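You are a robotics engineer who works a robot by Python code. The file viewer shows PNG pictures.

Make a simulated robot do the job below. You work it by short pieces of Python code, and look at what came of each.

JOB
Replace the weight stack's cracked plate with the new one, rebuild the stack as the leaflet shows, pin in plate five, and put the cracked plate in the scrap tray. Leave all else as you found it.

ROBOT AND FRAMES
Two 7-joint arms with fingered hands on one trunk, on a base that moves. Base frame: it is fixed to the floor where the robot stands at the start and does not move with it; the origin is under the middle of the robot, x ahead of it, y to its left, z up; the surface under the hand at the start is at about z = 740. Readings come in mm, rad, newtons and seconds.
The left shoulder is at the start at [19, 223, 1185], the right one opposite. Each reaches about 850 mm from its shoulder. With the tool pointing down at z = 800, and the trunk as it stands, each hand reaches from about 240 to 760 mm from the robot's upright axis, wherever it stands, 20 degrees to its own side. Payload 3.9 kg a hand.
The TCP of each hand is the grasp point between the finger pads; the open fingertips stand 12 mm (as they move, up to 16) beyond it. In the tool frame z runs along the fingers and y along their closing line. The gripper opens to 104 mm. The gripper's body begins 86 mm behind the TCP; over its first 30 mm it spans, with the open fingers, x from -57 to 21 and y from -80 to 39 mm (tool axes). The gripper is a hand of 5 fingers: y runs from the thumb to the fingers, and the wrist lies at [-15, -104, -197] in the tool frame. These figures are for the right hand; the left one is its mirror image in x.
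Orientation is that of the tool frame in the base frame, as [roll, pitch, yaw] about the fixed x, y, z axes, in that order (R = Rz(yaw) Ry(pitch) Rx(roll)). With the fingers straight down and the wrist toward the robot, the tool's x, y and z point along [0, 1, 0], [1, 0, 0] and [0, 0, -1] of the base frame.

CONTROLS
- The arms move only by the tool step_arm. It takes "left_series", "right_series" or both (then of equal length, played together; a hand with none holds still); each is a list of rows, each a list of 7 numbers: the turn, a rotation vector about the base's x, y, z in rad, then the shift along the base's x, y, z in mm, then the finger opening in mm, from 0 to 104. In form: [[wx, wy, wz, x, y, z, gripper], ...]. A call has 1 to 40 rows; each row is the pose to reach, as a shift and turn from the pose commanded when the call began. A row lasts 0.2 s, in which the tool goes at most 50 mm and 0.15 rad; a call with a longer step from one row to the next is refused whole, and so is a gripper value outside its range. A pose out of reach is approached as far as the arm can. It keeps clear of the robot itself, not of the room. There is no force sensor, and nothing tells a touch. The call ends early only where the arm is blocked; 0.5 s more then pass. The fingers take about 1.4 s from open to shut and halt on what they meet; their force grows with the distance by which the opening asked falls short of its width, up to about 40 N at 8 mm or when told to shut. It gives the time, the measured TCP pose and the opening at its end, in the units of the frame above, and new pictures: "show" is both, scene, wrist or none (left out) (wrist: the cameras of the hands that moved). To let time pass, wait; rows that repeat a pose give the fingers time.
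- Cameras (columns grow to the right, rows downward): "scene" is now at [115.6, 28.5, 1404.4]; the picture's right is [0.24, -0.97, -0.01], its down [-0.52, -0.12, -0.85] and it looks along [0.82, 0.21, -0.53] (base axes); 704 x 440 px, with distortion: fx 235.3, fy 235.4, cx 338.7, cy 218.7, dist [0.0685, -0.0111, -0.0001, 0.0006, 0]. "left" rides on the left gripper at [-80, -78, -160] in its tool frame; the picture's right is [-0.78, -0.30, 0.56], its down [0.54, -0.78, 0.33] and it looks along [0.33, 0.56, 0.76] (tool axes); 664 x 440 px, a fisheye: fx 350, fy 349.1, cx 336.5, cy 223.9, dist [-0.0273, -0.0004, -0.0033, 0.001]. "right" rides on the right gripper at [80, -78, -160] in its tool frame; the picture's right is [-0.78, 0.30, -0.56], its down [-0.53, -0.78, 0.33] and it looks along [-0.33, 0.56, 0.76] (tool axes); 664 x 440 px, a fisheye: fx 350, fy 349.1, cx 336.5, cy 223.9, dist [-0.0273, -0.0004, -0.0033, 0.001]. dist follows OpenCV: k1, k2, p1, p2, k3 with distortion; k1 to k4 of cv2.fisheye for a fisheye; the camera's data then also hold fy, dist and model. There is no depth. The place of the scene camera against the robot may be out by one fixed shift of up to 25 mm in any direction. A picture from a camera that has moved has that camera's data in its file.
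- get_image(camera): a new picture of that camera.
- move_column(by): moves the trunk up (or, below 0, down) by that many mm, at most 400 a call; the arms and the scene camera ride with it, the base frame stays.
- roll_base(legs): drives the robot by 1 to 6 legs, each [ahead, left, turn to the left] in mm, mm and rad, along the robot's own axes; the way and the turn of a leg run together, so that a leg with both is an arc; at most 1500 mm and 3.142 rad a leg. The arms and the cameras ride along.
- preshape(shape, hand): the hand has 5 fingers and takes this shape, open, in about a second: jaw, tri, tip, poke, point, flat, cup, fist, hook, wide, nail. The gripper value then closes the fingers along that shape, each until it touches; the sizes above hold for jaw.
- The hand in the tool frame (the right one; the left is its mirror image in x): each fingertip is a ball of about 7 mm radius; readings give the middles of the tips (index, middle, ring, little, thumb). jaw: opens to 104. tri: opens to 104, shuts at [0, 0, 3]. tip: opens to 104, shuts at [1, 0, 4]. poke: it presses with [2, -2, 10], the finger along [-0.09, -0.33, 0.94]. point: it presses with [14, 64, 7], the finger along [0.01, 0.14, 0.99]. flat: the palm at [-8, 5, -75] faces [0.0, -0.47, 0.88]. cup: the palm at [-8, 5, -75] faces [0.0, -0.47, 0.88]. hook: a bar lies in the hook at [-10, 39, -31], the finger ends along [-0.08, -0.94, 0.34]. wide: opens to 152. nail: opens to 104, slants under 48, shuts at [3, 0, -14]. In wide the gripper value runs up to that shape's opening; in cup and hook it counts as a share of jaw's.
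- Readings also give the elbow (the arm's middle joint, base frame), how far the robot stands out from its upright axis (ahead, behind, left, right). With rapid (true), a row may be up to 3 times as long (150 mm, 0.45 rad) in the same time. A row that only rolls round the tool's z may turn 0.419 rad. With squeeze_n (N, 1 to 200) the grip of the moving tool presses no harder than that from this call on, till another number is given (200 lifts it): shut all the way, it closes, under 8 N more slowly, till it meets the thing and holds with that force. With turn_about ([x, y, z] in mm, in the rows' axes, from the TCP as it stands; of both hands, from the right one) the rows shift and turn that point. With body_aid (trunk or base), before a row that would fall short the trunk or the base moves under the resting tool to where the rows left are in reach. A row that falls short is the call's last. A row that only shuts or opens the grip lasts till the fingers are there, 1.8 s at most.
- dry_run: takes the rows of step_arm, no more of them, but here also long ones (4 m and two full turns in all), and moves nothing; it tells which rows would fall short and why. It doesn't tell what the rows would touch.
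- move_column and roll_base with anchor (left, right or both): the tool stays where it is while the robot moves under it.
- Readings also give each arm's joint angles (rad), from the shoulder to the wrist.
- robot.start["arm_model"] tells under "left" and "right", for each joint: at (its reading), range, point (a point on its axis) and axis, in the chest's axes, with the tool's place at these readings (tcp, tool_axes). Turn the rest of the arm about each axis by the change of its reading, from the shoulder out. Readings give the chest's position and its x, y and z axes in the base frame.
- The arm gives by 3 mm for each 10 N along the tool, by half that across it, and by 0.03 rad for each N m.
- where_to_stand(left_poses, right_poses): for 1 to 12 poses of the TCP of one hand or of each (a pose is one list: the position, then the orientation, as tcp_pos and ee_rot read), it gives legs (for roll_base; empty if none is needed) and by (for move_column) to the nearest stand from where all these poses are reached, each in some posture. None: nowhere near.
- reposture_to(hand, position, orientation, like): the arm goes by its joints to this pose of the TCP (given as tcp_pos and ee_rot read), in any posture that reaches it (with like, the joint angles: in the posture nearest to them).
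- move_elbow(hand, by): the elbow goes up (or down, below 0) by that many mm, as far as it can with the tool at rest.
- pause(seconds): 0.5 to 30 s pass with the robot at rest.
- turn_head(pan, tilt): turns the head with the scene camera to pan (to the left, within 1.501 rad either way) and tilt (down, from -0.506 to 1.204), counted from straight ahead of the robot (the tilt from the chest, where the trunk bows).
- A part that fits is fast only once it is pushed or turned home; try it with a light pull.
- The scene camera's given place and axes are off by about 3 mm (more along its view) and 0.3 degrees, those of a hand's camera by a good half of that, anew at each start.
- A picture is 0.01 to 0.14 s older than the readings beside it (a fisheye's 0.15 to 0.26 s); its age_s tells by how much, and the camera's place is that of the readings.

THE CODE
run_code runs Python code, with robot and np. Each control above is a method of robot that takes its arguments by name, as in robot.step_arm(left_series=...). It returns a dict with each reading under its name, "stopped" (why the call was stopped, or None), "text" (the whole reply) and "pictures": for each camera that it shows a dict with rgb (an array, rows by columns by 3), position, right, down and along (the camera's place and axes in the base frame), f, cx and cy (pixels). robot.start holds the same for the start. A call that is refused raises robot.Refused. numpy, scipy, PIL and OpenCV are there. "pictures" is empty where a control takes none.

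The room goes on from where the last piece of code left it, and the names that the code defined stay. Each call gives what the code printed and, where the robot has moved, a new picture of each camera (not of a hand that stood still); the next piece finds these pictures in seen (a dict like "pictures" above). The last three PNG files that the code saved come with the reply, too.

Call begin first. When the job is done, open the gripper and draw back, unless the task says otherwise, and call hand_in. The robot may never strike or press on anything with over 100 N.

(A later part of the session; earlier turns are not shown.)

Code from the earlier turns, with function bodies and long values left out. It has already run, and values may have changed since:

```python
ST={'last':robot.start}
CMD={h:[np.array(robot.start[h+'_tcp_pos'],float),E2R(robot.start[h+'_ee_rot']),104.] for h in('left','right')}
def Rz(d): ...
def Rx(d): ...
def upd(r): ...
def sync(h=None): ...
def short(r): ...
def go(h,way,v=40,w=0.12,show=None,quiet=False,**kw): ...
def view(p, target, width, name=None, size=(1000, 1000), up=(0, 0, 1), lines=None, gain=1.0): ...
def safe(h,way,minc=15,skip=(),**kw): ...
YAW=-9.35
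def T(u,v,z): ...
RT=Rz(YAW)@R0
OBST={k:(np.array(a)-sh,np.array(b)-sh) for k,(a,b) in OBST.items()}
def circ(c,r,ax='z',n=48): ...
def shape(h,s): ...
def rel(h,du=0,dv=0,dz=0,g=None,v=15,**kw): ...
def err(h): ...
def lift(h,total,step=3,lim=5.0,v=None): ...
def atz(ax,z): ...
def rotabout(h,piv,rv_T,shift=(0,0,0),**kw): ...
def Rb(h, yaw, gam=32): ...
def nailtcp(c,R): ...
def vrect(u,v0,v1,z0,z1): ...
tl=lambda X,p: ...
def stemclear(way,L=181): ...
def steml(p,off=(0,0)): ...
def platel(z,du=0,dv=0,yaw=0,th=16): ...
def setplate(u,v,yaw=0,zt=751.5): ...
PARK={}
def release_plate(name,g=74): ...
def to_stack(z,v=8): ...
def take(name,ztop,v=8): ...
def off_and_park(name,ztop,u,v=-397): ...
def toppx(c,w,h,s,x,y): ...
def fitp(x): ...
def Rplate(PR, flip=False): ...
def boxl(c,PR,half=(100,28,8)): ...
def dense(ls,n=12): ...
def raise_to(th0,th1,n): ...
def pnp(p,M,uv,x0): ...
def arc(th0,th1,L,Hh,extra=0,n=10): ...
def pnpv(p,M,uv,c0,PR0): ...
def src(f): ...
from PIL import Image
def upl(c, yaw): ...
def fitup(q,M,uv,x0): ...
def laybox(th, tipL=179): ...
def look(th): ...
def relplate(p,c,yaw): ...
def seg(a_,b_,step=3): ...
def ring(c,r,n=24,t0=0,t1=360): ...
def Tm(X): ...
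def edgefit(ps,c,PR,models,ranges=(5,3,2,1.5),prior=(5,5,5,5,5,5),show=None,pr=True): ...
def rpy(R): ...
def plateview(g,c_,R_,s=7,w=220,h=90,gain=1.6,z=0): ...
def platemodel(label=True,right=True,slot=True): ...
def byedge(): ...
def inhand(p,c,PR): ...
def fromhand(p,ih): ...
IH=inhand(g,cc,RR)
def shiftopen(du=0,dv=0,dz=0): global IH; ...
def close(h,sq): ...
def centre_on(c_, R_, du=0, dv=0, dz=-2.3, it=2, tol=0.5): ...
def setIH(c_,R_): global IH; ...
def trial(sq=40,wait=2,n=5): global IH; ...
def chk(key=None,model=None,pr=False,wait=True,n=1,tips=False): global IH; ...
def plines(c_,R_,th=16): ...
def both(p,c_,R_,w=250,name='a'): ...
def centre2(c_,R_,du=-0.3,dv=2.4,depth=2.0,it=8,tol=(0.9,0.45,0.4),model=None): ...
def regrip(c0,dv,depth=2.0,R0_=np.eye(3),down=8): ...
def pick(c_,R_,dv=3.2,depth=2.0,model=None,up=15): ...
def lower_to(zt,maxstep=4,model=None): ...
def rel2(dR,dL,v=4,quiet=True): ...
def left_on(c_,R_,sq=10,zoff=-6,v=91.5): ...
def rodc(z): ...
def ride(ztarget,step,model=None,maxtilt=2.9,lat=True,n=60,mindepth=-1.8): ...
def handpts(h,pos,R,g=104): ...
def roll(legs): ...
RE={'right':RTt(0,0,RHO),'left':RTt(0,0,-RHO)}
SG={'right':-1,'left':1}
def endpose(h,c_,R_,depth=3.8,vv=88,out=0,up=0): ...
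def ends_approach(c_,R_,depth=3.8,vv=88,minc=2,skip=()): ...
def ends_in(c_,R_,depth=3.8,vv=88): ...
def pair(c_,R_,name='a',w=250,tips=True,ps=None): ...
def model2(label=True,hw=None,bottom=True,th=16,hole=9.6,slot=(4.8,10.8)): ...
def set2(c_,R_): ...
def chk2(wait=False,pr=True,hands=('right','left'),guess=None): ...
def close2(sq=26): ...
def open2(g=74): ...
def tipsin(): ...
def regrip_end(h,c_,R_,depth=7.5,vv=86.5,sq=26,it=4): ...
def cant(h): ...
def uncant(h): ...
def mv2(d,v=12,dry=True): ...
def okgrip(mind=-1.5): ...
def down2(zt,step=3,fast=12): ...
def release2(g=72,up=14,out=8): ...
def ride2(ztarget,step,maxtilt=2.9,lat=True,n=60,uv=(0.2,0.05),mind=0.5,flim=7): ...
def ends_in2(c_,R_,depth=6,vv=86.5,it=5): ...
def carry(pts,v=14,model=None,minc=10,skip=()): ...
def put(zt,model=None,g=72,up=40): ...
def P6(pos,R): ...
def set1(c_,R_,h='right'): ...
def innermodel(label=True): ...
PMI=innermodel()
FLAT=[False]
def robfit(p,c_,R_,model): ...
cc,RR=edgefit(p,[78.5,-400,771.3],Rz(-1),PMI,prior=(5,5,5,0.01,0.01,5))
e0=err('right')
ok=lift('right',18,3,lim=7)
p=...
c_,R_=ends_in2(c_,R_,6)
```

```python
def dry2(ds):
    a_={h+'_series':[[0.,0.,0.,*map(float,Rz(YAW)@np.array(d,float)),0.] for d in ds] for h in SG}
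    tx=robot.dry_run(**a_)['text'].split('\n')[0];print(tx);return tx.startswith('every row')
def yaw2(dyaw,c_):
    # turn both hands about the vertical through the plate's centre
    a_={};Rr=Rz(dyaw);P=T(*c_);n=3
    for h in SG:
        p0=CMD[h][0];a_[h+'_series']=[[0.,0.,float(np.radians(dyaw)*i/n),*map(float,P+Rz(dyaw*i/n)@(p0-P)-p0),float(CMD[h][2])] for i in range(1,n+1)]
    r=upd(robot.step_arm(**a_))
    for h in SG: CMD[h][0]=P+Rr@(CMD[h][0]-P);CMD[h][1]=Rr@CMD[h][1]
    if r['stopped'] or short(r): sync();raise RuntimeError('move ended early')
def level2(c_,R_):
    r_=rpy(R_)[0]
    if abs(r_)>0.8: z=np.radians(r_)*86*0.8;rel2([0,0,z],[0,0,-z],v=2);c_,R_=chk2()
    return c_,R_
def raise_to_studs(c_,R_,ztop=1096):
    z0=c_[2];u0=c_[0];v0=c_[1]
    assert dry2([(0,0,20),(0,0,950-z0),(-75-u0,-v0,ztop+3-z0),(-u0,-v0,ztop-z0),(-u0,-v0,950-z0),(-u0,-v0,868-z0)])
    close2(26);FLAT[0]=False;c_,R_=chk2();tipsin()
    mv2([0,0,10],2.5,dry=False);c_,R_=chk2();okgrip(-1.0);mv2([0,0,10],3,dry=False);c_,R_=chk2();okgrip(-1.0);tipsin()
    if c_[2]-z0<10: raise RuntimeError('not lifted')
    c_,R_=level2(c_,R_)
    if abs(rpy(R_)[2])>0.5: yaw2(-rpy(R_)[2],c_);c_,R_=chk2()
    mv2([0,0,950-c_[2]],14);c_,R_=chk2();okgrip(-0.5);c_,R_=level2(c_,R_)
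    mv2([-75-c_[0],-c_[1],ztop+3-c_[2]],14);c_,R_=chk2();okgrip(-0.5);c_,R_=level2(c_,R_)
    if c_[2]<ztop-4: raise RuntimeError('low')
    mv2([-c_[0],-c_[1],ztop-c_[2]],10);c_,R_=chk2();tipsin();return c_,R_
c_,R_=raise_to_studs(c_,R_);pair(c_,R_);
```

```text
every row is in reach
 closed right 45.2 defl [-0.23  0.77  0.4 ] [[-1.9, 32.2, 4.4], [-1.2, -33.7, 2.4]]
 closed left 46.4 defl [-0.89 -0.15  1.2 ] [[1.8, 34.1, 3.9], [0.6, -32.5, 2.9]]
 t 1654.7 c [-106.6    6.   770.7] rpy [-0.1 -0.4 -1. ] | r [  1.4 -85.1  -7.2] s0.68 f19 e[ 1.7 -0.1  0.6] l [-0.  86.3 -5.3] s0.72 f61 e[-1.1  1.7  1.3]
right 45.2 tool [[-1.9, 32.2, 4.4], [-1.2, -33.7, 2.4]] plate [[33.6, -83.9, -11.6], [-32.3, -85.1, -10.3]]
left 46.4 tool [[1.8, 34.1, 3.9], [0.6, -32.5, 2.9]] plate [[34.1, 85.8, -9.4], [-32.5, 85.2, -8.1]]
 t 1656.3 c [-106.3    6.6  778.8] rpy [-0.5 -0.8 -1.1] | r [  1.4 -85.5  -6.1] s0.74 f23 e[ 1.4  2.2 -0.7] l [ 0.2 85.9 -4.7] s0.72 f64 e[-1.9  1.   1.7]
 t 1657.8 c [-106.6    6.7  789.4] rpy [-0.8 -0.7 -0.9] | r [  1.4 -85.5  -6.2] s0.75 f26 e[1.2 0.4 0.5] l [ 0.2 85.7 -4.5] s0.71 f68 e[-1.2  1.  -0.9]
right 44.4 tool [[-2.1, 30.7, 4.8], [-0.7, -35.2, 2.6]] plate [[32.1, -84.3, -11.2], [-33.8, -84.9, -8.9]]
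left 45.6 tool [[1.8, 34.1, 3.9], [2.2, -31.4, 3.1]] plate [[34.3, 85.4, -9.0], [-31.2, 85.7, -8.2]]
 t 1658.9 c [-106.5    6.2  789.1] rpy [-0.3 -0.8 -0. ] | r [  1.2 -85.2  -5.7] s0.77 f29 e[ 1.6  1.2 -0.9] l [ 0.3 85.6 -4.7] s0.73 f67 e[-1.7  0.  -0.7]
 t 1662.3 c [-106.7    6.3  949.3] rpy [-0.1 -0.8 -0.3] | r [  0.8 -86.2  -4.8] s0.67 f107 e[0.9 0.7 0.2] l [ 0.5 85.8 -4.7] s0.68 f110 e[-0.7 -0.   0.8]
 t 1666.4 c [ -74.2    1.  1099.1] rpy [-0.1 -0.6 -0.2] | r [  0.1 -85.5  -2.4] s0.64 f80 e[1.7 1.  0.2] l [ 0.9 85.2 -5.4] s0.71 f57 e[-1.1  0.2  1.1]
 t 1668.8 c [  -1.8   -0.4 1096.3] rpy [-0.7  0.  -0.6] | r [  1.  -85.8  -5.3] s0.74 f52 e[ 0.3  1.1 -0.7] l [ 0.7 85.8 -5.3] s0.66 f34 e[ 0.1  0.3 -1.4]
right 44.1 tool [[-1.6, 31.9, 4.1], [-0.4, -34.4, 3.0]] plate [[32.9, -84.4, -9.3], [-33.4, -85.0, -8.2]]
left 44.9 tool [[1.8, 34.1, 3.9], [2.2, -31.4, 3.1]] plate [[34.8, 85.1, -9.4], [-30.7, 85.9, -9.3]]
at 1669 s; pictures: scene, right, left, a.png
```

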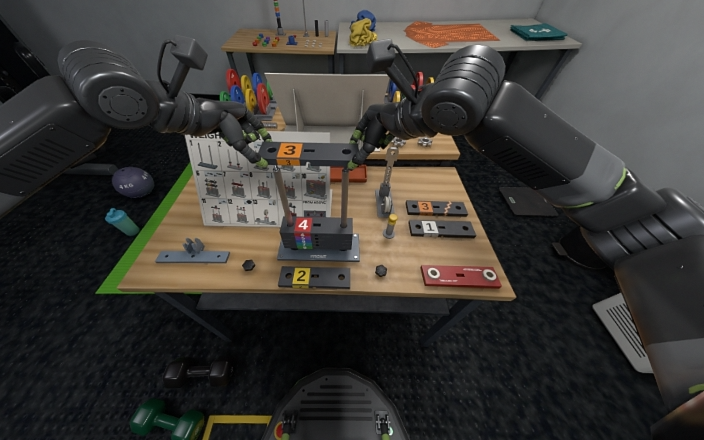

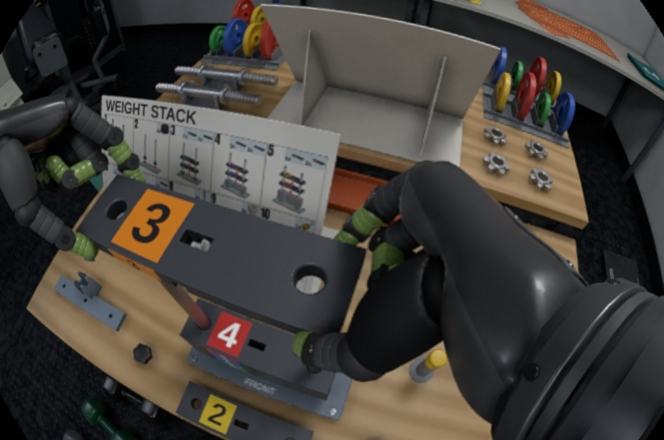

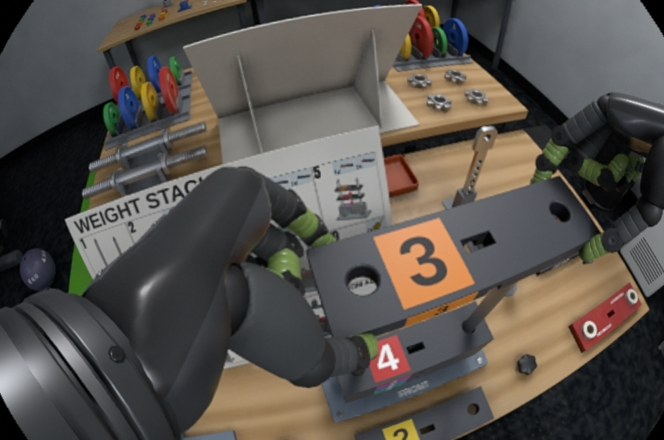

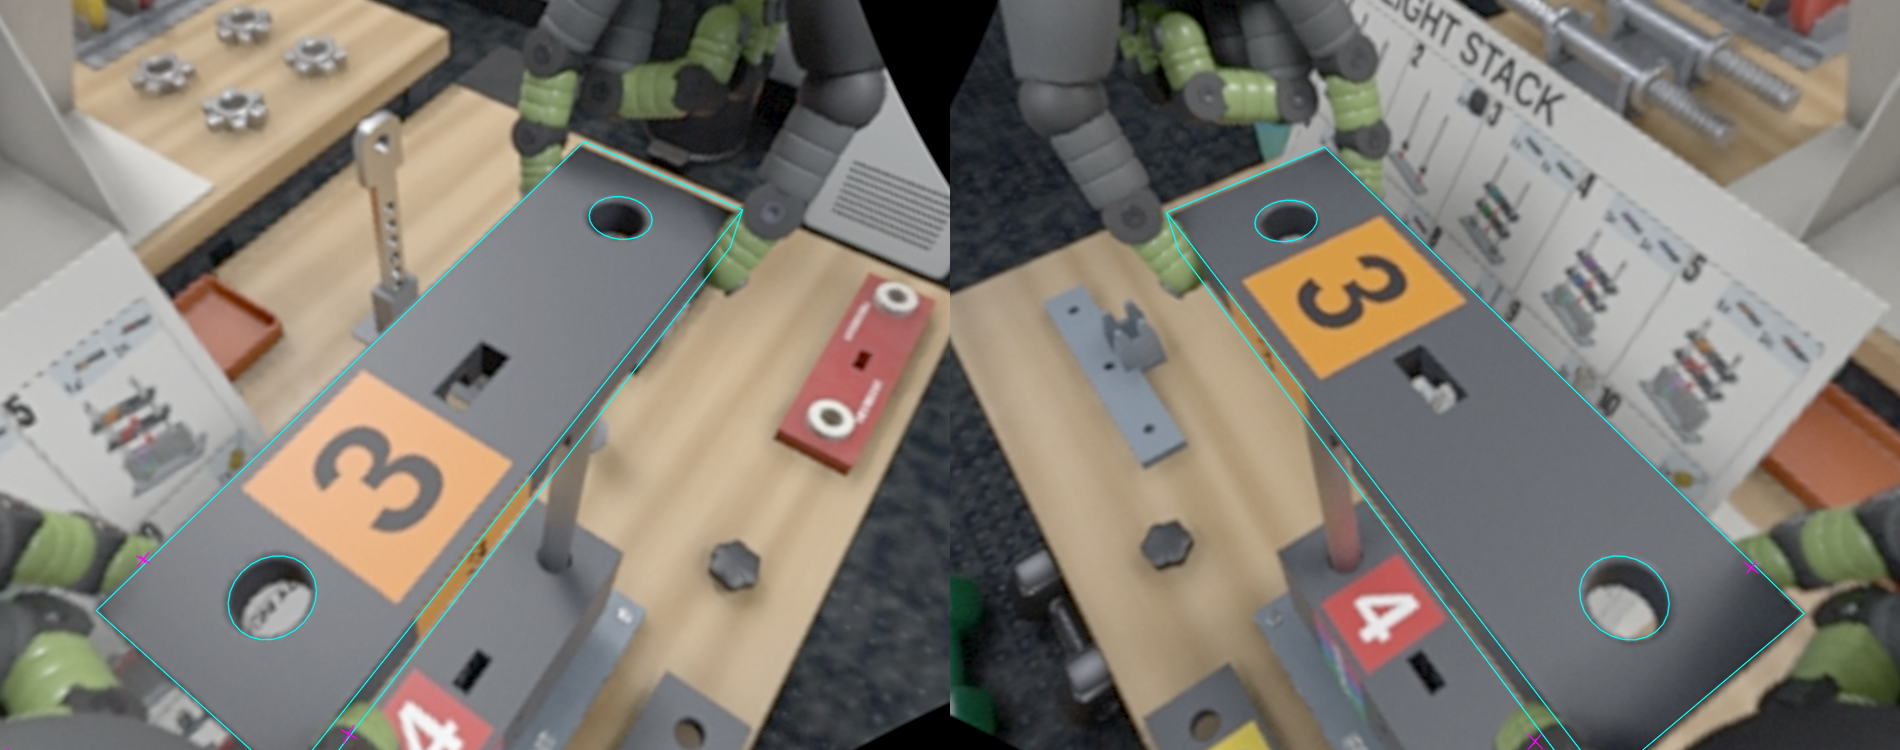

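```python
def align2(z,uv=(0.3,0.05),it=4,tol=0.6,th=16):
    for i in range(it+1):
        c_,R_=chk2(wait=True);D={}
        for h in SG:
            hole=c_+R_@[0,SG[h]*75,-th];D[h]=np.array([uv[0]-hole[0],uv[1]-(c_+R_@[0,0,-th])[1],z-th-hole[2]])
        if all(np.all(np.abs(D[h])<[tol,tol,1.3]) for h in SG) or i==it: break
        if ST['sc']<0.35: raise RuntimeError('fit')
        rel2(D['right']*[0.85,0.85,0.9],D['left']*[0.85,0.85,0.9],v=3)
    return c_,R_
def holes(c_,R_,name='a'):
    ims=[view(ST['ps'][h],T(*(c_+R_@[0,SG[h]*75,-4])),60,gain=1.6,size=(700,700),lines=plines(c_,R_)[1:]+[circ((0.3,SG[h]*75,1064),4),circ((0.3,SG[h]*75,1048),7)])['out'] for h in ('left','right')]
    Image.fromarray(np.hstack(ims)).save(name+'.png')
c_,R_=align2(1085,it=2,tol=1.0)
for h in SG: ST['e0'+h]=err(h)
c_,R_,ok=ride2(1068,6,uv=(0.3,0.05),flim=4);print(ok)
if ok: c_,R_=align2(1067.5,it=4,tol=0.55)
holes(c_,R_)
```

```text
t 1669.8 c [  -0.8   -0.6 1095.8] rpy [-0.9 -0.4 -0.7] | r [  1.  -85.7  -5.6] s0.71 f45 e[ 0.1  1.1 -0.5] l [-0.1 85.9 -3.7] s0.69 f34 e[ 0.   0.3 -1.2]
 t 1671.6 c [  -0.8    0.5 1086.2] rpy [ 0.7 -0.7  0.3] | r [  1.  -85.7  -5.2] s0.73 f64 e[-0.3  1.1 -1.4] l [ 0.5 85.8 -5.1] s0.68 f36 e[-2.6  1.4  0.5]
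 t 1672.7 c [   0.6    0.4 1085. ] rpy [-0.3 -0.6 -0. ] | r [  1.1 -86.   -5.4] s0.75 f57 e[ 1.2  1.8 -0.5] l [ 0.8 85.6 -5.4] s0.64 f37 e[-1.2  1.7  0. ]
 t 1672.7 c [   0.6    0.4 1085. ] rpy [-0.3 -0.5  0. ] | r [  1.1 -85.9  -5.5] s0.75 f57 e[ 1.2  1.8 -0.5] l [ 0.7 85.7 -5.3] s0.64 f37 e[-1.2  1.7  0. ]
 t 1673.6 c [   0.4   -0.  1080.5] rpy [ 0.1 -0.7  0.2] | r [  1.3 -86.1  -5.4] s0.73 f60 e[ 0.8 -0.5 -0.4] l [ 0.8 85.7 -5.3] s0.68 f37 e[-1.8  1.   0. ]
 t 1674.8 c [  -0.    -0.2 1073.5] rpy [ 0.  -0.6  0.2] | r [  1.2 -86.1  -5.2] s0.77 f59 e[ 2.1 -0.2 -0.3] l [ 0.7 85.7 -5.1] s0.68 f40 e[-1.3  0.4 -1.3]
 t 1675.7 c [   0.7   -0.3 1068.4] rpy [-0.1 -0.7 -0. ] | r [  1.1 -85.9  -5. ] s0.74 f54 e[0.8 1.7 0.1] l [ 0.7 85.5 -4.8] s0.69 f42 e[-1.2  0.2 -0.4]
True
 t 1676.2 c [   0.4   -0.4 1067.3] rpy [ 0.1 -0.5 -0.1] | r [  1.  -85.9  -4.9] s0.77 f53 e[0.9 1.7 0.1] l [ 0.7 85.5 -4.7] s0.67 f42 e[-1.2  0.1 -0.5]
at 1676 s; pictures: scene, right, left, a.png
```

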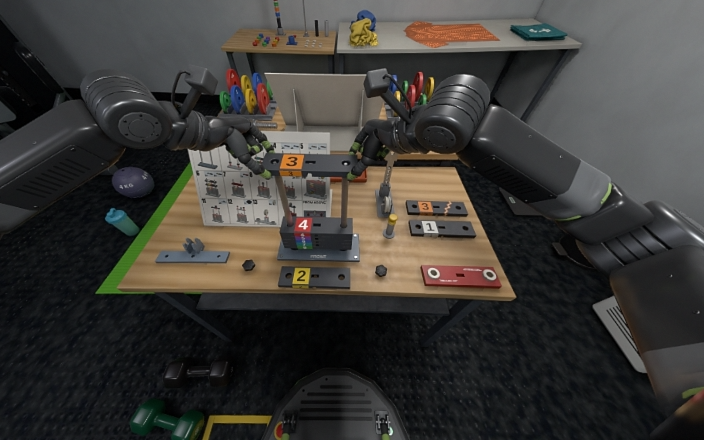

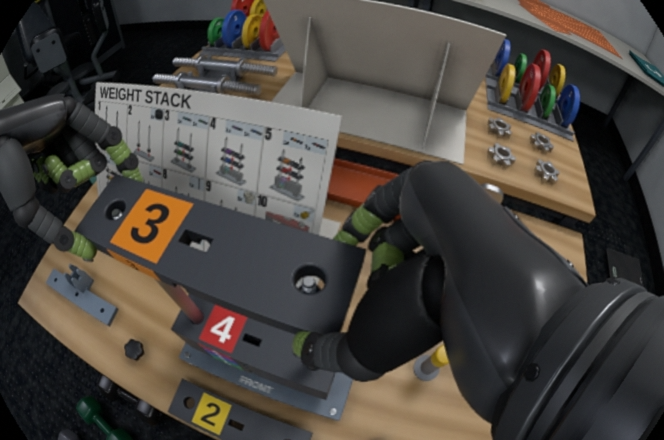

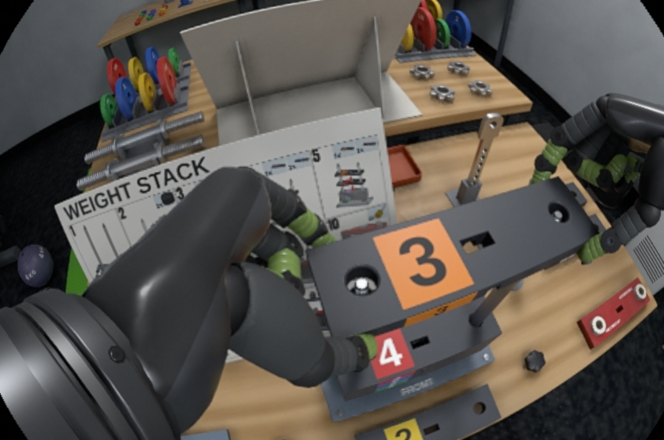

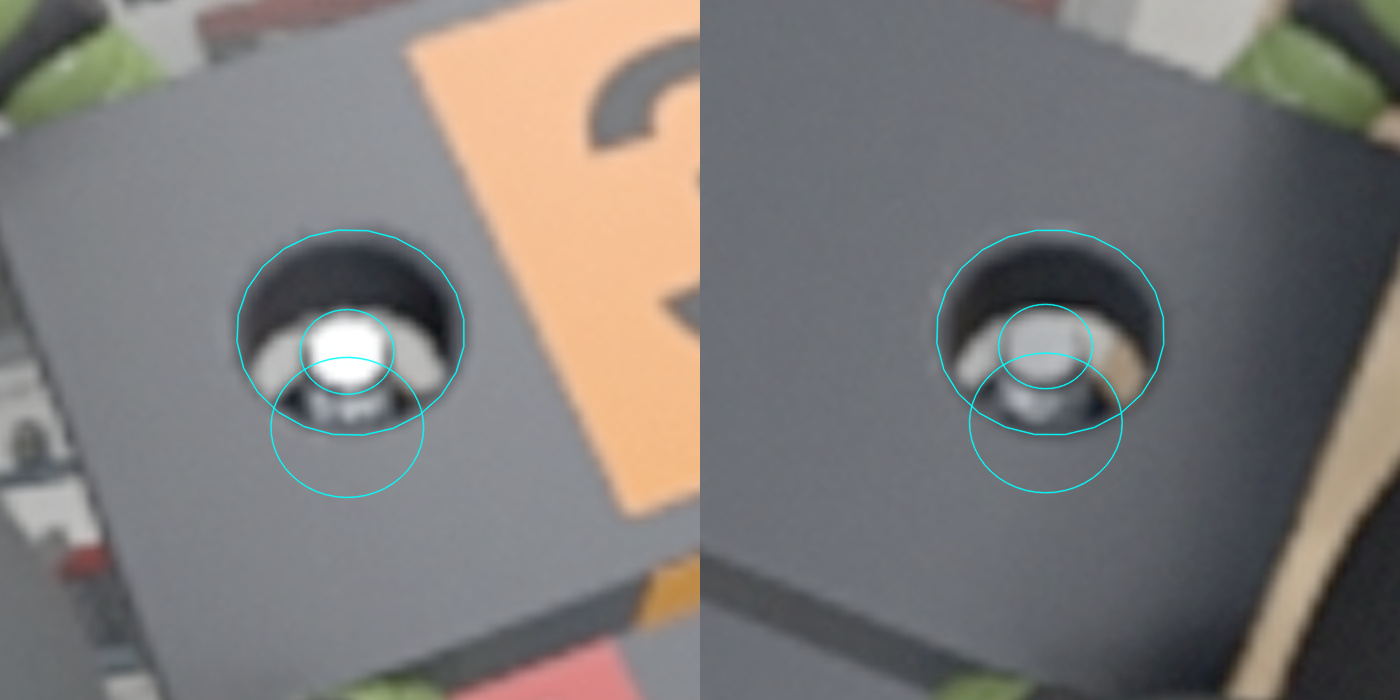

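```python
for h in SG: ST['e0'+h]=err(h)
c_,R_,ok=ride2(1052,3,uv=(0.3,0.05),flim=3.5,maxtilt=2.2);print(ok)
if ok: c_,R_,ok=ride2(882,22,flim=5);print(ok);tipsin()
```

```text
t 1676.2 c [   0.4   -0.4 1067.3] rpy [ 0.1 -0.6 -0. ] | r [  1.  -85.9  -5. ] s0.77 f53 e[0.9 1.7 0.1] l [ 0.7 85.5 -4.7] s0.68 f42 e[-1.2  0.1 -0.5]
 t 1677.1 c [  -0.     0.4 1064.5] rpy [-0.1 -0.7 -0.2] | r [  1.1 -85.9  -5.1] s0.76 f59 e[ 1.   0.5 -0.6] l [ 0.7 85.6 -4.8] s0.69 f44 e[-2.2  0.5 -0.2]
 t 1678.0 c [   0.4   -0.5 1062.2] rpy [-0.3 -0.6 -0.2] | r [  1.1 -86.   -5. ] s0.76 f52 e[ 0.6 -1.  -0.4] l [ 0.7 85.5 -4.8] s0.70 f45 e[-3.2  0.2  0.1]
 t 1678.7 c [   0.1    0.5 1059.2] rpy [-0.5 -0.7 -0. ] | r [  1.  -86.1  -5. ] s0.73 f61 e[ 0.5 -0.4  0.3] l [ 0.6 85.7 -4.6] s0.71 f47 e[-2.5  0.8 -0.5]
 t 1679.5 c [  -0.3    0.2 1056. ] rpy [-0.2 -0.5  0.4] | r [  1.1 -86.2  -5.1] s0.74 f63 e[ 0.5 -0.8  0.7] l [ 0.5 85.9 -4.5] s0.72 f48 e[-1.3  0.9 -0.1]
 t 1680.3 c [   0.3    0.6 1053.7] rpy [-0.4 -0.5  0.2] | r [  1.2 -86.2  -5.1] s0.73 f73 e[ 0.2 -0.2  0.7] l [ 0.5 86.  -4.5] s0.74 f48 e[-2.5 -0.4 -0.8]
 t 1680.9 c [   0.3    0.4 1051.9] rpy [-0.3 -0.5  0.1] | r [  1.1 -86.3  -4.8] s0.74 f66 e[ 1.1 -0.5  0.2] l [ 0.6 85.8 -4.6] s0.71 f48 e[-2.9  0.7 -1.1]
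True
 t 1680.9 c [   0.3    0.4 1052. ] rpy [-0.3 -0.5  0.1] | r [  1.1 -86.3  -4.8] s0.73 f66 e[ 1.1 -0.5  0.2] l [ 0.6 85.8 -4.6] s0.71 f48 e[-2.9  0.7 -1.1]
 t 1682.2 c [   0.2   -0.2 1029.7] rpy [-0.1 -0.5  0.1] | r [  1.1 -86.3  -4.5] s0.75 f64 e[ 0.9 -1.1  1.1] l [ 0.9 85.7 -4.4] s0.69 f58 e[-2.1  1.4  0.6]
 t 1683.4 c [   0.3   -0.4 1009. ] rpy [ 0.2 -0.5  0. ] | r [  1.1 -86.3  -4.7] s0.72 f62 e[-0.  -1.4  1. ] l [ 1.5 85.5 -4.7] s0.65 f63 e[-2.4  0.8  0.2]
 t 1684.9 c [  0.2   0.  984.2] rpy [-0.5 -0.6  0. ] | r [  1.1 -86.3  -4.4] s0.72 f64 e[ 0.5 -0.9 -0.4] l [ 1.8 85.8 -4.4] s0.67 f74 e[-2.1  0.7 -1.2]
 t 1686.2 c [  0.1   0.3 962.6] rpy [-0.4 -0.6  0.2] | r [  1.3 -86.1  -4.3] s0.72 f61 e[ 0.9 -0.4  0.6] l [ 1.3 85.7 -4.1] s0.68 f81 e[-3.2  0.2 -0.9]
 t 1687.4 c [  0.1   0.7 942.4] rpy [-0.3 -0.4  0.2] | r [  1.3 -86.1  -3.9] s0.72 f75 e[ 1.   0.8 -0.8] l [ 1.1 85.8 -3.6] s0.67 f84 e[-2.4  1.1 -1. ]
 t 1688.6 c [ -0.2  -0.6 918.8] rpy [-0.1 -0.6  0.2] | r [  1.7 -86.2  -4.5] s0.68 f43 e[1.  0.6 0.1] l [ 0.8 85.9 -3.1] s0.61 f89 e[-3.2  1.5  0.7]
 t 1690.0 c [ -0.   1. 898.] rpy [-0.9 -0.4  0. ] | r [  1.7 -87.1  -4.6] s0.72 f66 e[ 0.4 -0.2  2.3] l [ 1.3 85.7 -3.3] s0.67 f92 e[-2.8  0.1  1.1]
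 t 1690.9 c [  0.2   0.2 883.1] rpy [ 0.1 -0.3  0.1] | r [  1.6 -87.5  -4.3] s0.76 f48 e[ 1.4 -0.2  1.1] l [ 1.8 85.7 -3.8] s0.70 f90 e[-2.8  1.4  0.4]
True
right 44.7 tool [[1.2, 30.3, 4.4], [-0.2, -34.6, 3.2]] plate [[31.9, -84.0, -7.3], [-33.0, -85.9, -7.1]]
left 44.0 tool [[2.6, 33.1, 4.3], [1.9, -32.4, 3.0]] plate [[34.9, 85.4, -8.7], [-30.6, 85.7, -7.5]]
at 1691 s; pictures: scene, right, left
```

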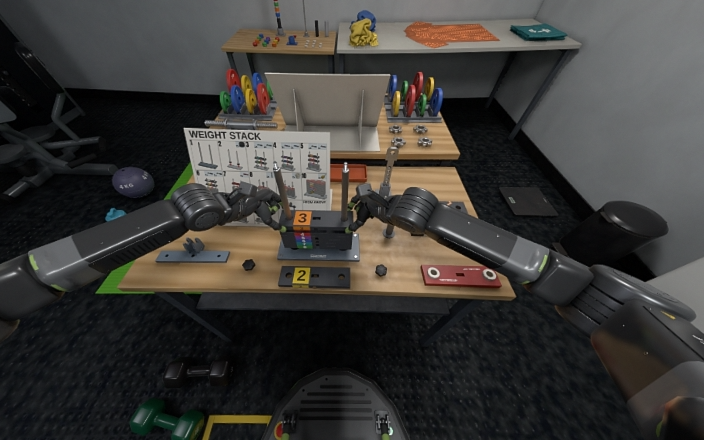

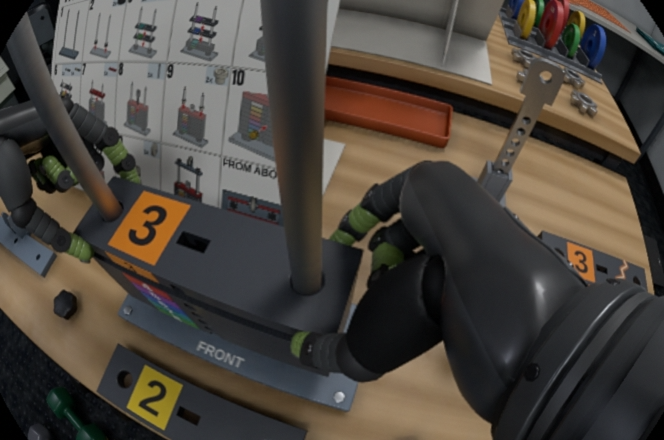

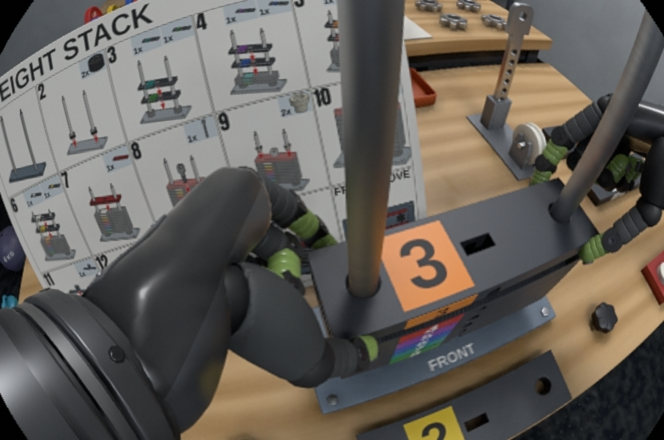

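```python
def seat(zt,uv=(0.05,0.1)):
    c_,R_=align2(zt+3.5,uv=uv,it=4,tol=0.4)
    c_,R_=down2(zt,step=2.5)
    release2();c_[2]=zt;R_=Rz(rpy(R_)[2]);FLAT[0]=True;set2(c_,R_);c_,R_=chk2();return c_,R_
c_,R_=seat(871.2)
OBST['plates']=(np.array([-29,-100,750.]),np.array([29,100,872.]));OBST['front']=(np.array([-136,-97,739.]),np.array([-77,105,756.]))
def ends_away():
    rel2([0,-25,25],[0,25,25],v=8);rel2([0,-25,10],[0,25,10],v=15);mv2([-105,0,0],20)
ends_away();pair(c_,R_,tips=False)
c_,R_=PARK['p2'];c_=c_.copy()
ends_approach(c_,R_,3,86.5,minc=2);c_,R_=ends_in2(c_,R_,3.3);pair(c_,R_,name='b');
```

```text
t 1691.4 c [  0.2  -0.2 881.1] rpy [-0.2 -0.4  0. ] | r [  1.7 -87.7  -4.6] s0.78 f46 e[ 1.3 -0.4  1.1] l [ 2.  85.6 -4. ] s0.68 f92 e[-2.9  1.4  0.4]
 t 1692.7 c [ -0.1  -0.2 874.2] rpy [ 0.2 -0.2  0.1] | r [  1.4 -87.7  -4.2] s0.78 f34 e[ 1.3 -1.7 -0.3] l [ 1.7 85.4 -3.9] s0.68 f91 e[-2.1 -0.  -1. ]
 t 1693.4 c [ -0.    0.4 873.5] rpy [ 0.4 -0.2  0.2] | r [  1.5 -87.8  -4.1] s0.74 f48 e[1.2 0.7 0.2] l [ 1.  86.3 -2.5] s0.65 f91 e[-4.4  1.8  0.8]
 t 1694.0 c [  0.1   0.5 871.2] rpy [-0.1 -0.3  0.1] | r [  1.7 -87.1  -4. ] s0.72 f35 e[ 1.8 -0.5  2.9] l [ 0.7 86.2 -2.3] s0.64 f88 e[-2.5  1.4  0.5]
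 t 1699.1 c [  0.1   0.4 871.3] rpy [ 0.  -0.5  0.1] | r [  1.6 -87.   -6. ] s0.68 f45 e[ 1.4  0.4 -0.5] l [ 1.  85.5 -4.6] s0.67 f88 e[-3.8  1.4 -0.9]
min clear 8 at [-106.63  -90.46  766.23]
clear {'table': (15, 0), 'base': (11, 0), 'plates': (16, 7), 'rodR': (41, 7), 'knobR': (21, 8), 'front': (8, 4)}
every row is in reach
 fine right feat 16 err [1.47 0.04 0.72] rot [ 0.07 -0.1   0.11]
 fine right feat 15 err [ 0.46 -0.35 -0.27] rot [ 0.14 -0.11  0.05]
min clear 7 at [-105.91   98.54  766.59]
clear {'table': (15, 0), 'base': (11, 0), 'plates': (18, 7), 'rodL': (44, 7), 'knobL': (22, 8), 'front': (7, 4)}
every row is in reach
 fine left feat 61 err [-1.63  1.03 -1.26] rot [ 0.11 -0.37  0.19]
 fine left feat 61 err [-1.05  0.82  0.97] rot [0.05 0.11 0.21]
 t 1712.7 c [-106.7    3.9  755.1] rpy [ 0.   0.1 -0.4] | r [  0.6 -95.4  11.4] s0.82 f14 e[ 2.8 -0.5  0.2] l [-0.7 95.6 12.7] s0.78 f61 e[-3.3  2.  -0.2]
 t 1714.9 c [-106.9    4.5  756.5] rpy [ 0.6 -0.  -0.1] | r [  0.6 -86.1  -3.4] s0.76 f0 e[ 2.5  0.2 -0.4] l [ 1.5 87.6 -1.9] s0.74 f56 e[-2.7  1.7 -0.3]
 t 1715.9 c [-106.7    4.3  756. ] rpy [ 0.6 -0.1 -0.1] | r [  0.5 -86.3  -3.1] s0.76 f0 e[ 2.5  0.1 -0.4] l [ 0.8 86.9 -2.7] s0.77 f55 e[-2.5  3.1 -0.8]
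at 1716 s; pictures: scene, right, left, a.png, b.png
```

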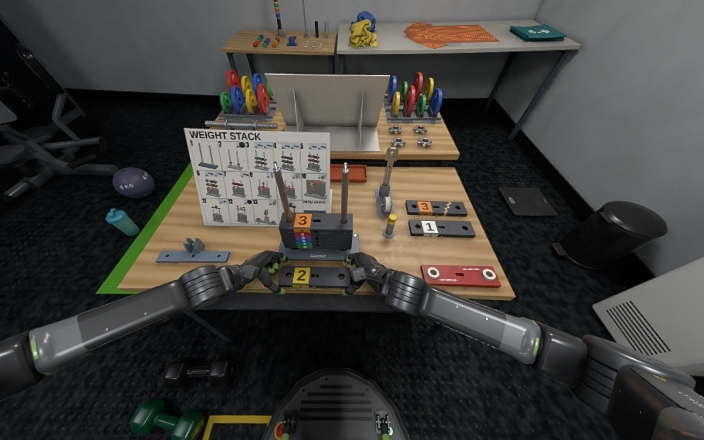

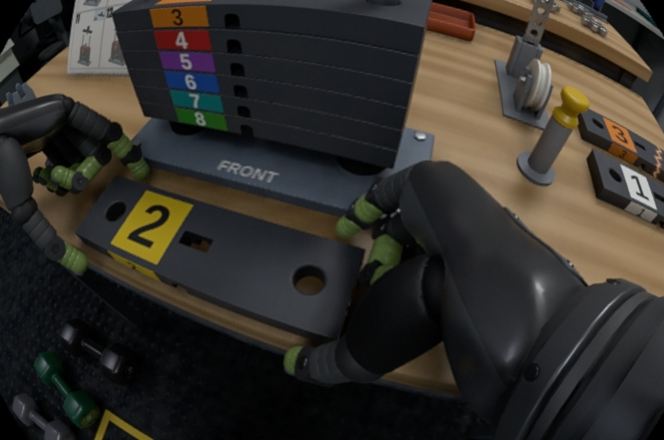

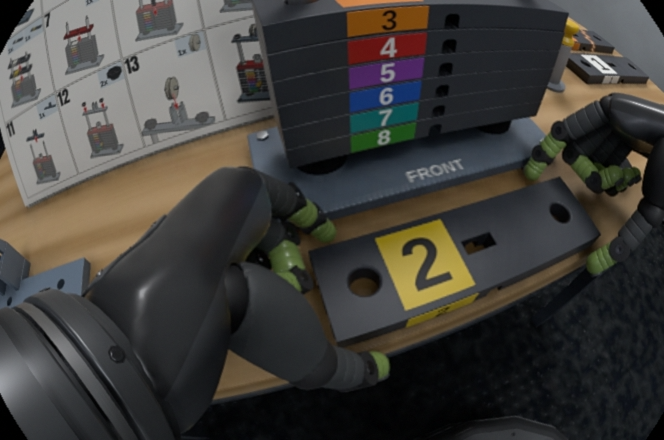

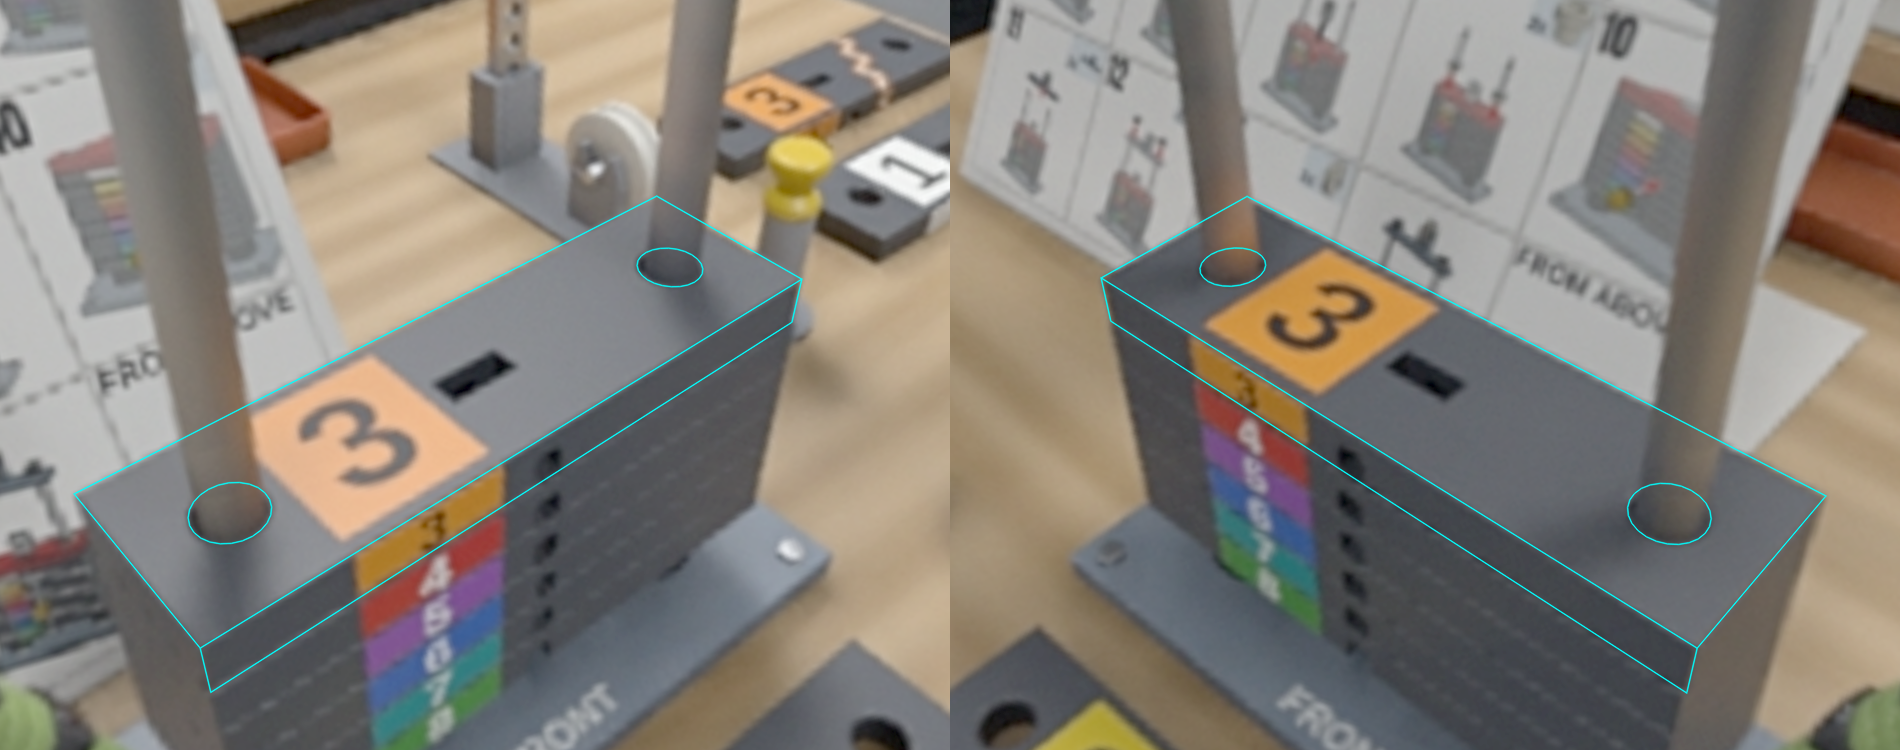

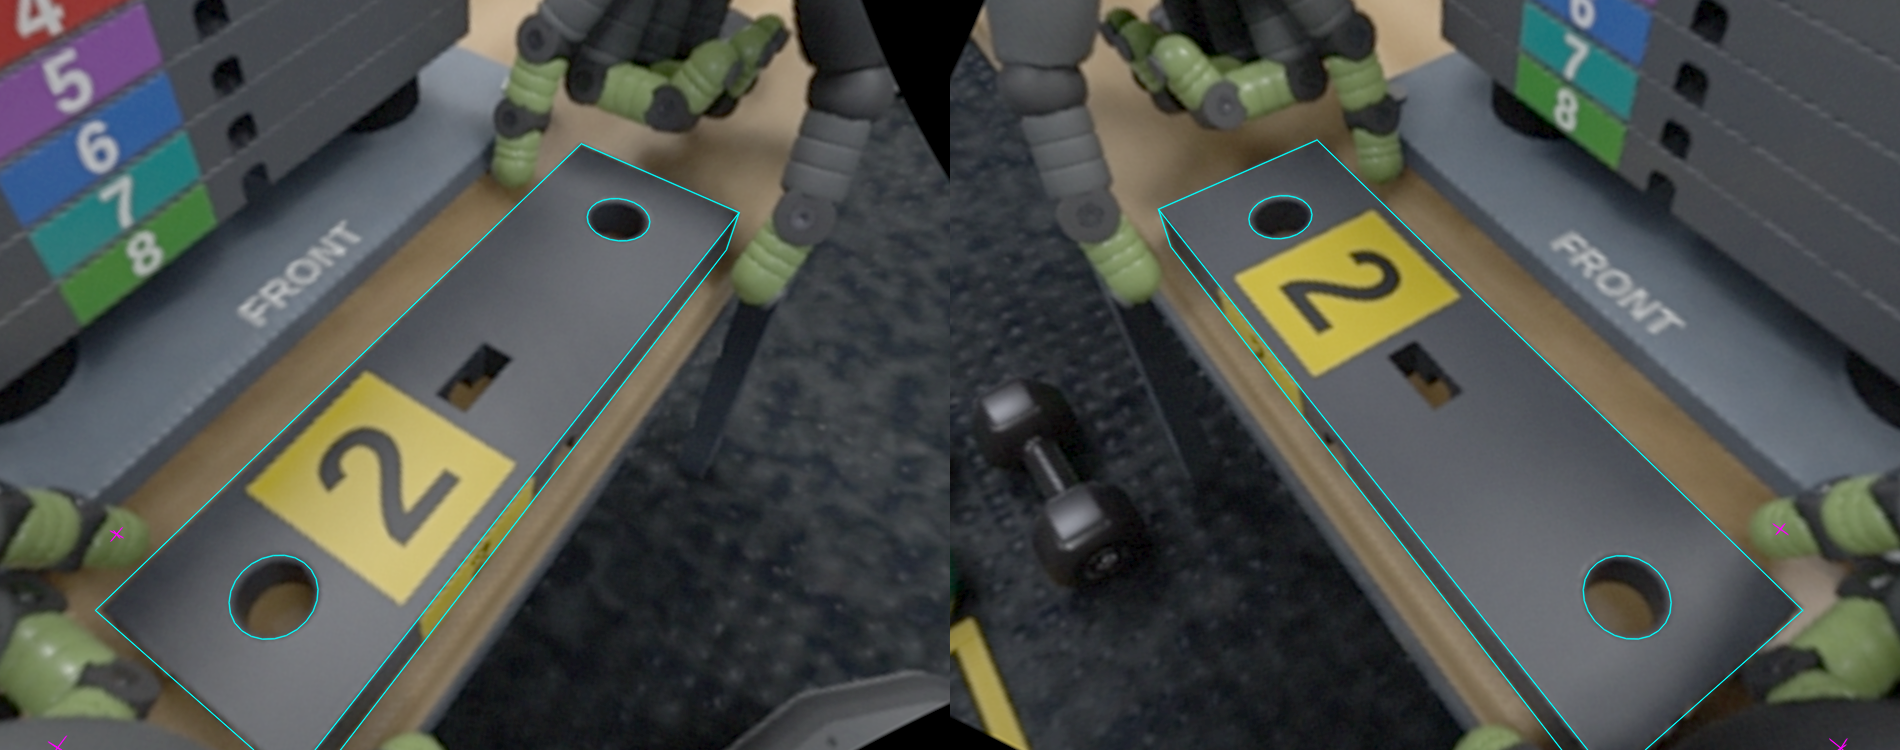

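```python
rel2([0,0,-1.2],[0,0,-1.4],v=2);set2(c_,R_);c_,R_=chk2()
c_,R_=raise_to_studs(c_,R_)
c_,R_=align2(1085,it=2,tol=1.0)
for h in SG: ST['e0'+h]=err(h)
c_,R_,ok=ride2(1068,6,uv=(0.3,0.05),flim=4);print(ok)
if ok: c_,R_=align2(1067.5,it=4,tol=0.55)
tipsin();holes(c_,R_)
```

```text
t 1717.3 c [-107.     4.2  755.7] rpy [ 0.4  0.2 -0.3] | r [  0.3 -86.2  -3.4] s0.77 f0 e[ 1.3 -0.   0. ] l [ 0.7 87.2 -2.9] s0.76 f55 e[-2.6  3.4  0.4]
every row is in reach
 closed right 46.3 defl [-1.15  1.43  2.  ] [[-0.1, 32.5, 3.8], [-1.2, -33.8, 2.5]]
 closed left 47.1 defl [-1.3  -2.55  0.1 ] [[-2.2, 33.2, 3.7], [-1.8, -31.4, 2.5]]
 t 1720.5 c [-105.9    3.8  754.9] rpy [ 0.2 -0.1 -0. ] | r [  0.3 -84.9  -2.6] s0.78 f0 e[0.2 1.4 2. ] l [ 0.8 87.4 -3.2] s0.77 f55 e[-3.9  0.8  0.5]
right 46.3 tool [[-0.1, 32.5, 3.8], [-1.2, -33.8, 2.5]] plate [[32.8, -82.6, -5.8], [-33.5, -84.8, -5.4]]
left 47.1 tool [[-2.2, 33.2, 3.7], [-1.8, -31.4, 2.5]] plate [[34.0, 83.7, -5.3], [-30.6, 84.4, -4.2]]
 t 1722.2 c [-105.1    3.4  761.3] rpy [ 0.3  0.2 -0.3] | r [  0.4 -84.2  -1.9] s0.83 f14 e[ 1.8  1.7 -2.5] l [ 0.7 87.  -2.6] s0.74 f57 e[-2.5  1.8 -1.3]
 t 1723.4 c [-105.8    2.7  770.2] rpy [ 0.7 -0.5 -0.6] | r [  0.4 -84.3  -1.9] s0.83 f15 e[ 2.5 -0.1 -0.7] l [ 0.6 87.3 -2.5] s0.73 f60 e[-1.   1.1 -0.2]
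right 45.1 tool [[-1.7, 31.7, 3.5], [-2.1, -34.1, 3.4]] plate [[32.1, -83.5, -6.1], [-33.7, -84.6, -5.6]]
left 46.8 tool [[-1.4, 33.7, 4.0], [-1.2, -32.4, 2.8]] plate [[34.3, 84.3, -5.4], [-31.8, 84.5, -3.9]]
 t 1724.4 c [-105.6    2.   772.7] rpy [ 0.9  0.1 -0.1] | r [  0.4 -84.5  -1.9] s0.81 f16 e[ 2.1 -0.7 -1.5] l [ 0.8 87.9 -2.7] s0.72 f60 e[-0.3  1.  -0.1]
 t 1728.3 c [-105.2    2.9  948.7] rpy [ 0.2 -0.1  0.4] | r [  0.3 -84.4  -0.9] s0.78 f103 e[ 2.9  1.6 -1.7] l [ 0.7 88.3 -1.6] s0.75 f108 e[-1.6  2.5 -0.5]
 t 1731.9 c [ -74.9   -0.6 1098.9] rpy [ 0.5 -0.3 -0.1] | r [  0.6 -84.6  -2. ] s0.72 f89 e[ 1.5 -0.5 -0.8] l [ 1.1 88.1 -2.3] s0.69 f57 e[-0.8  1.1  0.1]
 t 1734.2 c [  -0.8    0.1 1095.2] rpy [0.9 0.1 0.3] | r [  0.4 -85.   -1.8] s0.74 f72 e[ 3.1 -0.  -2.3] l [ 1.2 88.  -3. ] s0.64 f31 e[0.5 1.4 0.3]
right 45.0 tool [[-0.8, 31.7, 4.3], [-2.1, -34.3, 3.1]] plate [[32.1, -83.2, -6.0], [-33.9, -85.3, -5.3]]
left 45.8 tool [[-1.5, 33.0, 5.1], [-1.2, -32.4, 2.8]] plate [[34.2, 83.9, -6.5], [-31.2, 85.5, -4.6]]
 t 1734.7 c [   0.2   -0.1 1095.1] rpy [ 0.8 -0.1  0.2] | r [  0.3 -85.1  -1.5] s0.75 f63 e[ 2.9 -0.  -2.1] l [ 1.3 88.  -3.1] s0.65 f31 e[0.3 1.5 0.6]
 t 1737.1 c [  -1.    -0.4 1087.1] rpy [-0.  -0.5  0.1] | r [  0.5 -84.7  -1.8] s0.74 f61 e[ 0.9 -0.8 -1.7] l [ 1.3 87.7 -2.6] s0.67 f36 e[-1.4 -0.1 -0.4]
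 t 1738.2 c [   0.2    0.6 1085.7] rpy [ 0.1 -0.3 -0. ] | r [  0.4 -84.7  -1.7] s0.75 f57 e[ 0.8  0.9 -1. ] l [ 1.3 87.7 -2.7] s0.66 f36 e[-2.1  0.8  1.1]
 t 1738.2 c [   0.2    0.6 1085.7] rpy [ 0.2 -0.3 -0. ] | r [  0.4 -84.7  -1.7] s0.75 f57 e[ 0.8  0.9 -1. ] l [ 1.3 87.7 -2.7] s0.67 f35 e[-2.1  0.8  1.1]
 t 1739.4 c [  -0.2   -0.2 1080.7] rpy [-0.3 -0.3  0.1] | r [  0.5 -84.7  -1.8] s0.77 f60 e[2.5 0.1 0.1] l [ 1.2 87.8 -2.4] s0.66 f38 e[-2.   0.3  0.3]
 t 1740.5 c [   0.4    0.  1075.9] rpy [ 0.  -0.4 -0.1] | r [  0.4 -84.6  -1.6] s0.75 f54 e[ 2.3  0.3 -0.1] l [ 1.2 87.7 -2.3] s0.67 f38 e[-1.   0.8  1.3]
 t 1741.5 c [   0.2    0.3 1069.2] rpy [-0.3 -0.2 -0.3] | r [  0.5 -84.7  -1.8] s0.75 f60 e[ 0.3 -0.1  0.3] l [ 1.2 87.8 -2.4] s0.69 f41 e[-3.2  1.3  1.5]
True
 t 1742.0 c [   0.6    0.  1068. ] rpy [-0.4 -0.3 -0.1] | r [  0.5 -84.8  -1.7] s0.77 f58 e[ 0.5 -0.2  0.5] l [ 1.3 87.9 -2.5] s0.69 f41 e[-3.2  1.2  1.6]
 t 1743.0 c [  -0.2   -0.2 1067.4] rpy [ 0.1 -0.1 -0.1] | r [  0.2 -84.7  -1.7] s0.77 f55 e[ 0.6 -0.5 -1.5] l [ 1.3 87.9 -2.5] s0.71 f43 e[-2.2  2.6 -0.5]
 t 1744.0 c [   0.1   -0.8 1067.1] rpy [ 0.3 -0.2  0.2] | r [  0.3 -84.8  -1.6] s0.77 f54 e[ 0.7 -1.2 -1.8] l [ 1.3 88.4 -2.3] s0.70 f42 e[-2.5  2.3 -0.4]
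 t 1745.0 c [   0.6   -0.4 1068.1] rpy [-0.3 -0.3  0.3] | r [  0.3 -84.6  -1.6] s0.77 f57 e[ 0.9 -1.  -0.2] l [ 1.5 88.1 -2.7] s0.70 f42 e[-2.7  1.8 -0.3]
 t 1746.2 c [   0.1    0.6 1067.3] rpy [ 0.1 -0.1 -0. ] | r [  0.2 -84.6  -1.4] s0.76 f60 e[ 0.6 -0.9 -0.6] l [ 1.6 88.3 -2.5] s0.67 f40 e[-1.5  2.1 -0.4]
right 44.9 tool [[-0.8, 31.7, 4.3], [-2.1, -34.3, 3.1]] plate [[31.8, -82.7, -5.5], [-34.2, -84.8, -5.1]]
left 46.0 tool [[-2.5, 32.9, 4.3], [-1.5, -33.3, 2.7]] plate [[34.5, 84.0, -4.9], [-31.7, 85.4, -3.8]]
at 1746 s; pictures: scene, right, left, a.png
```

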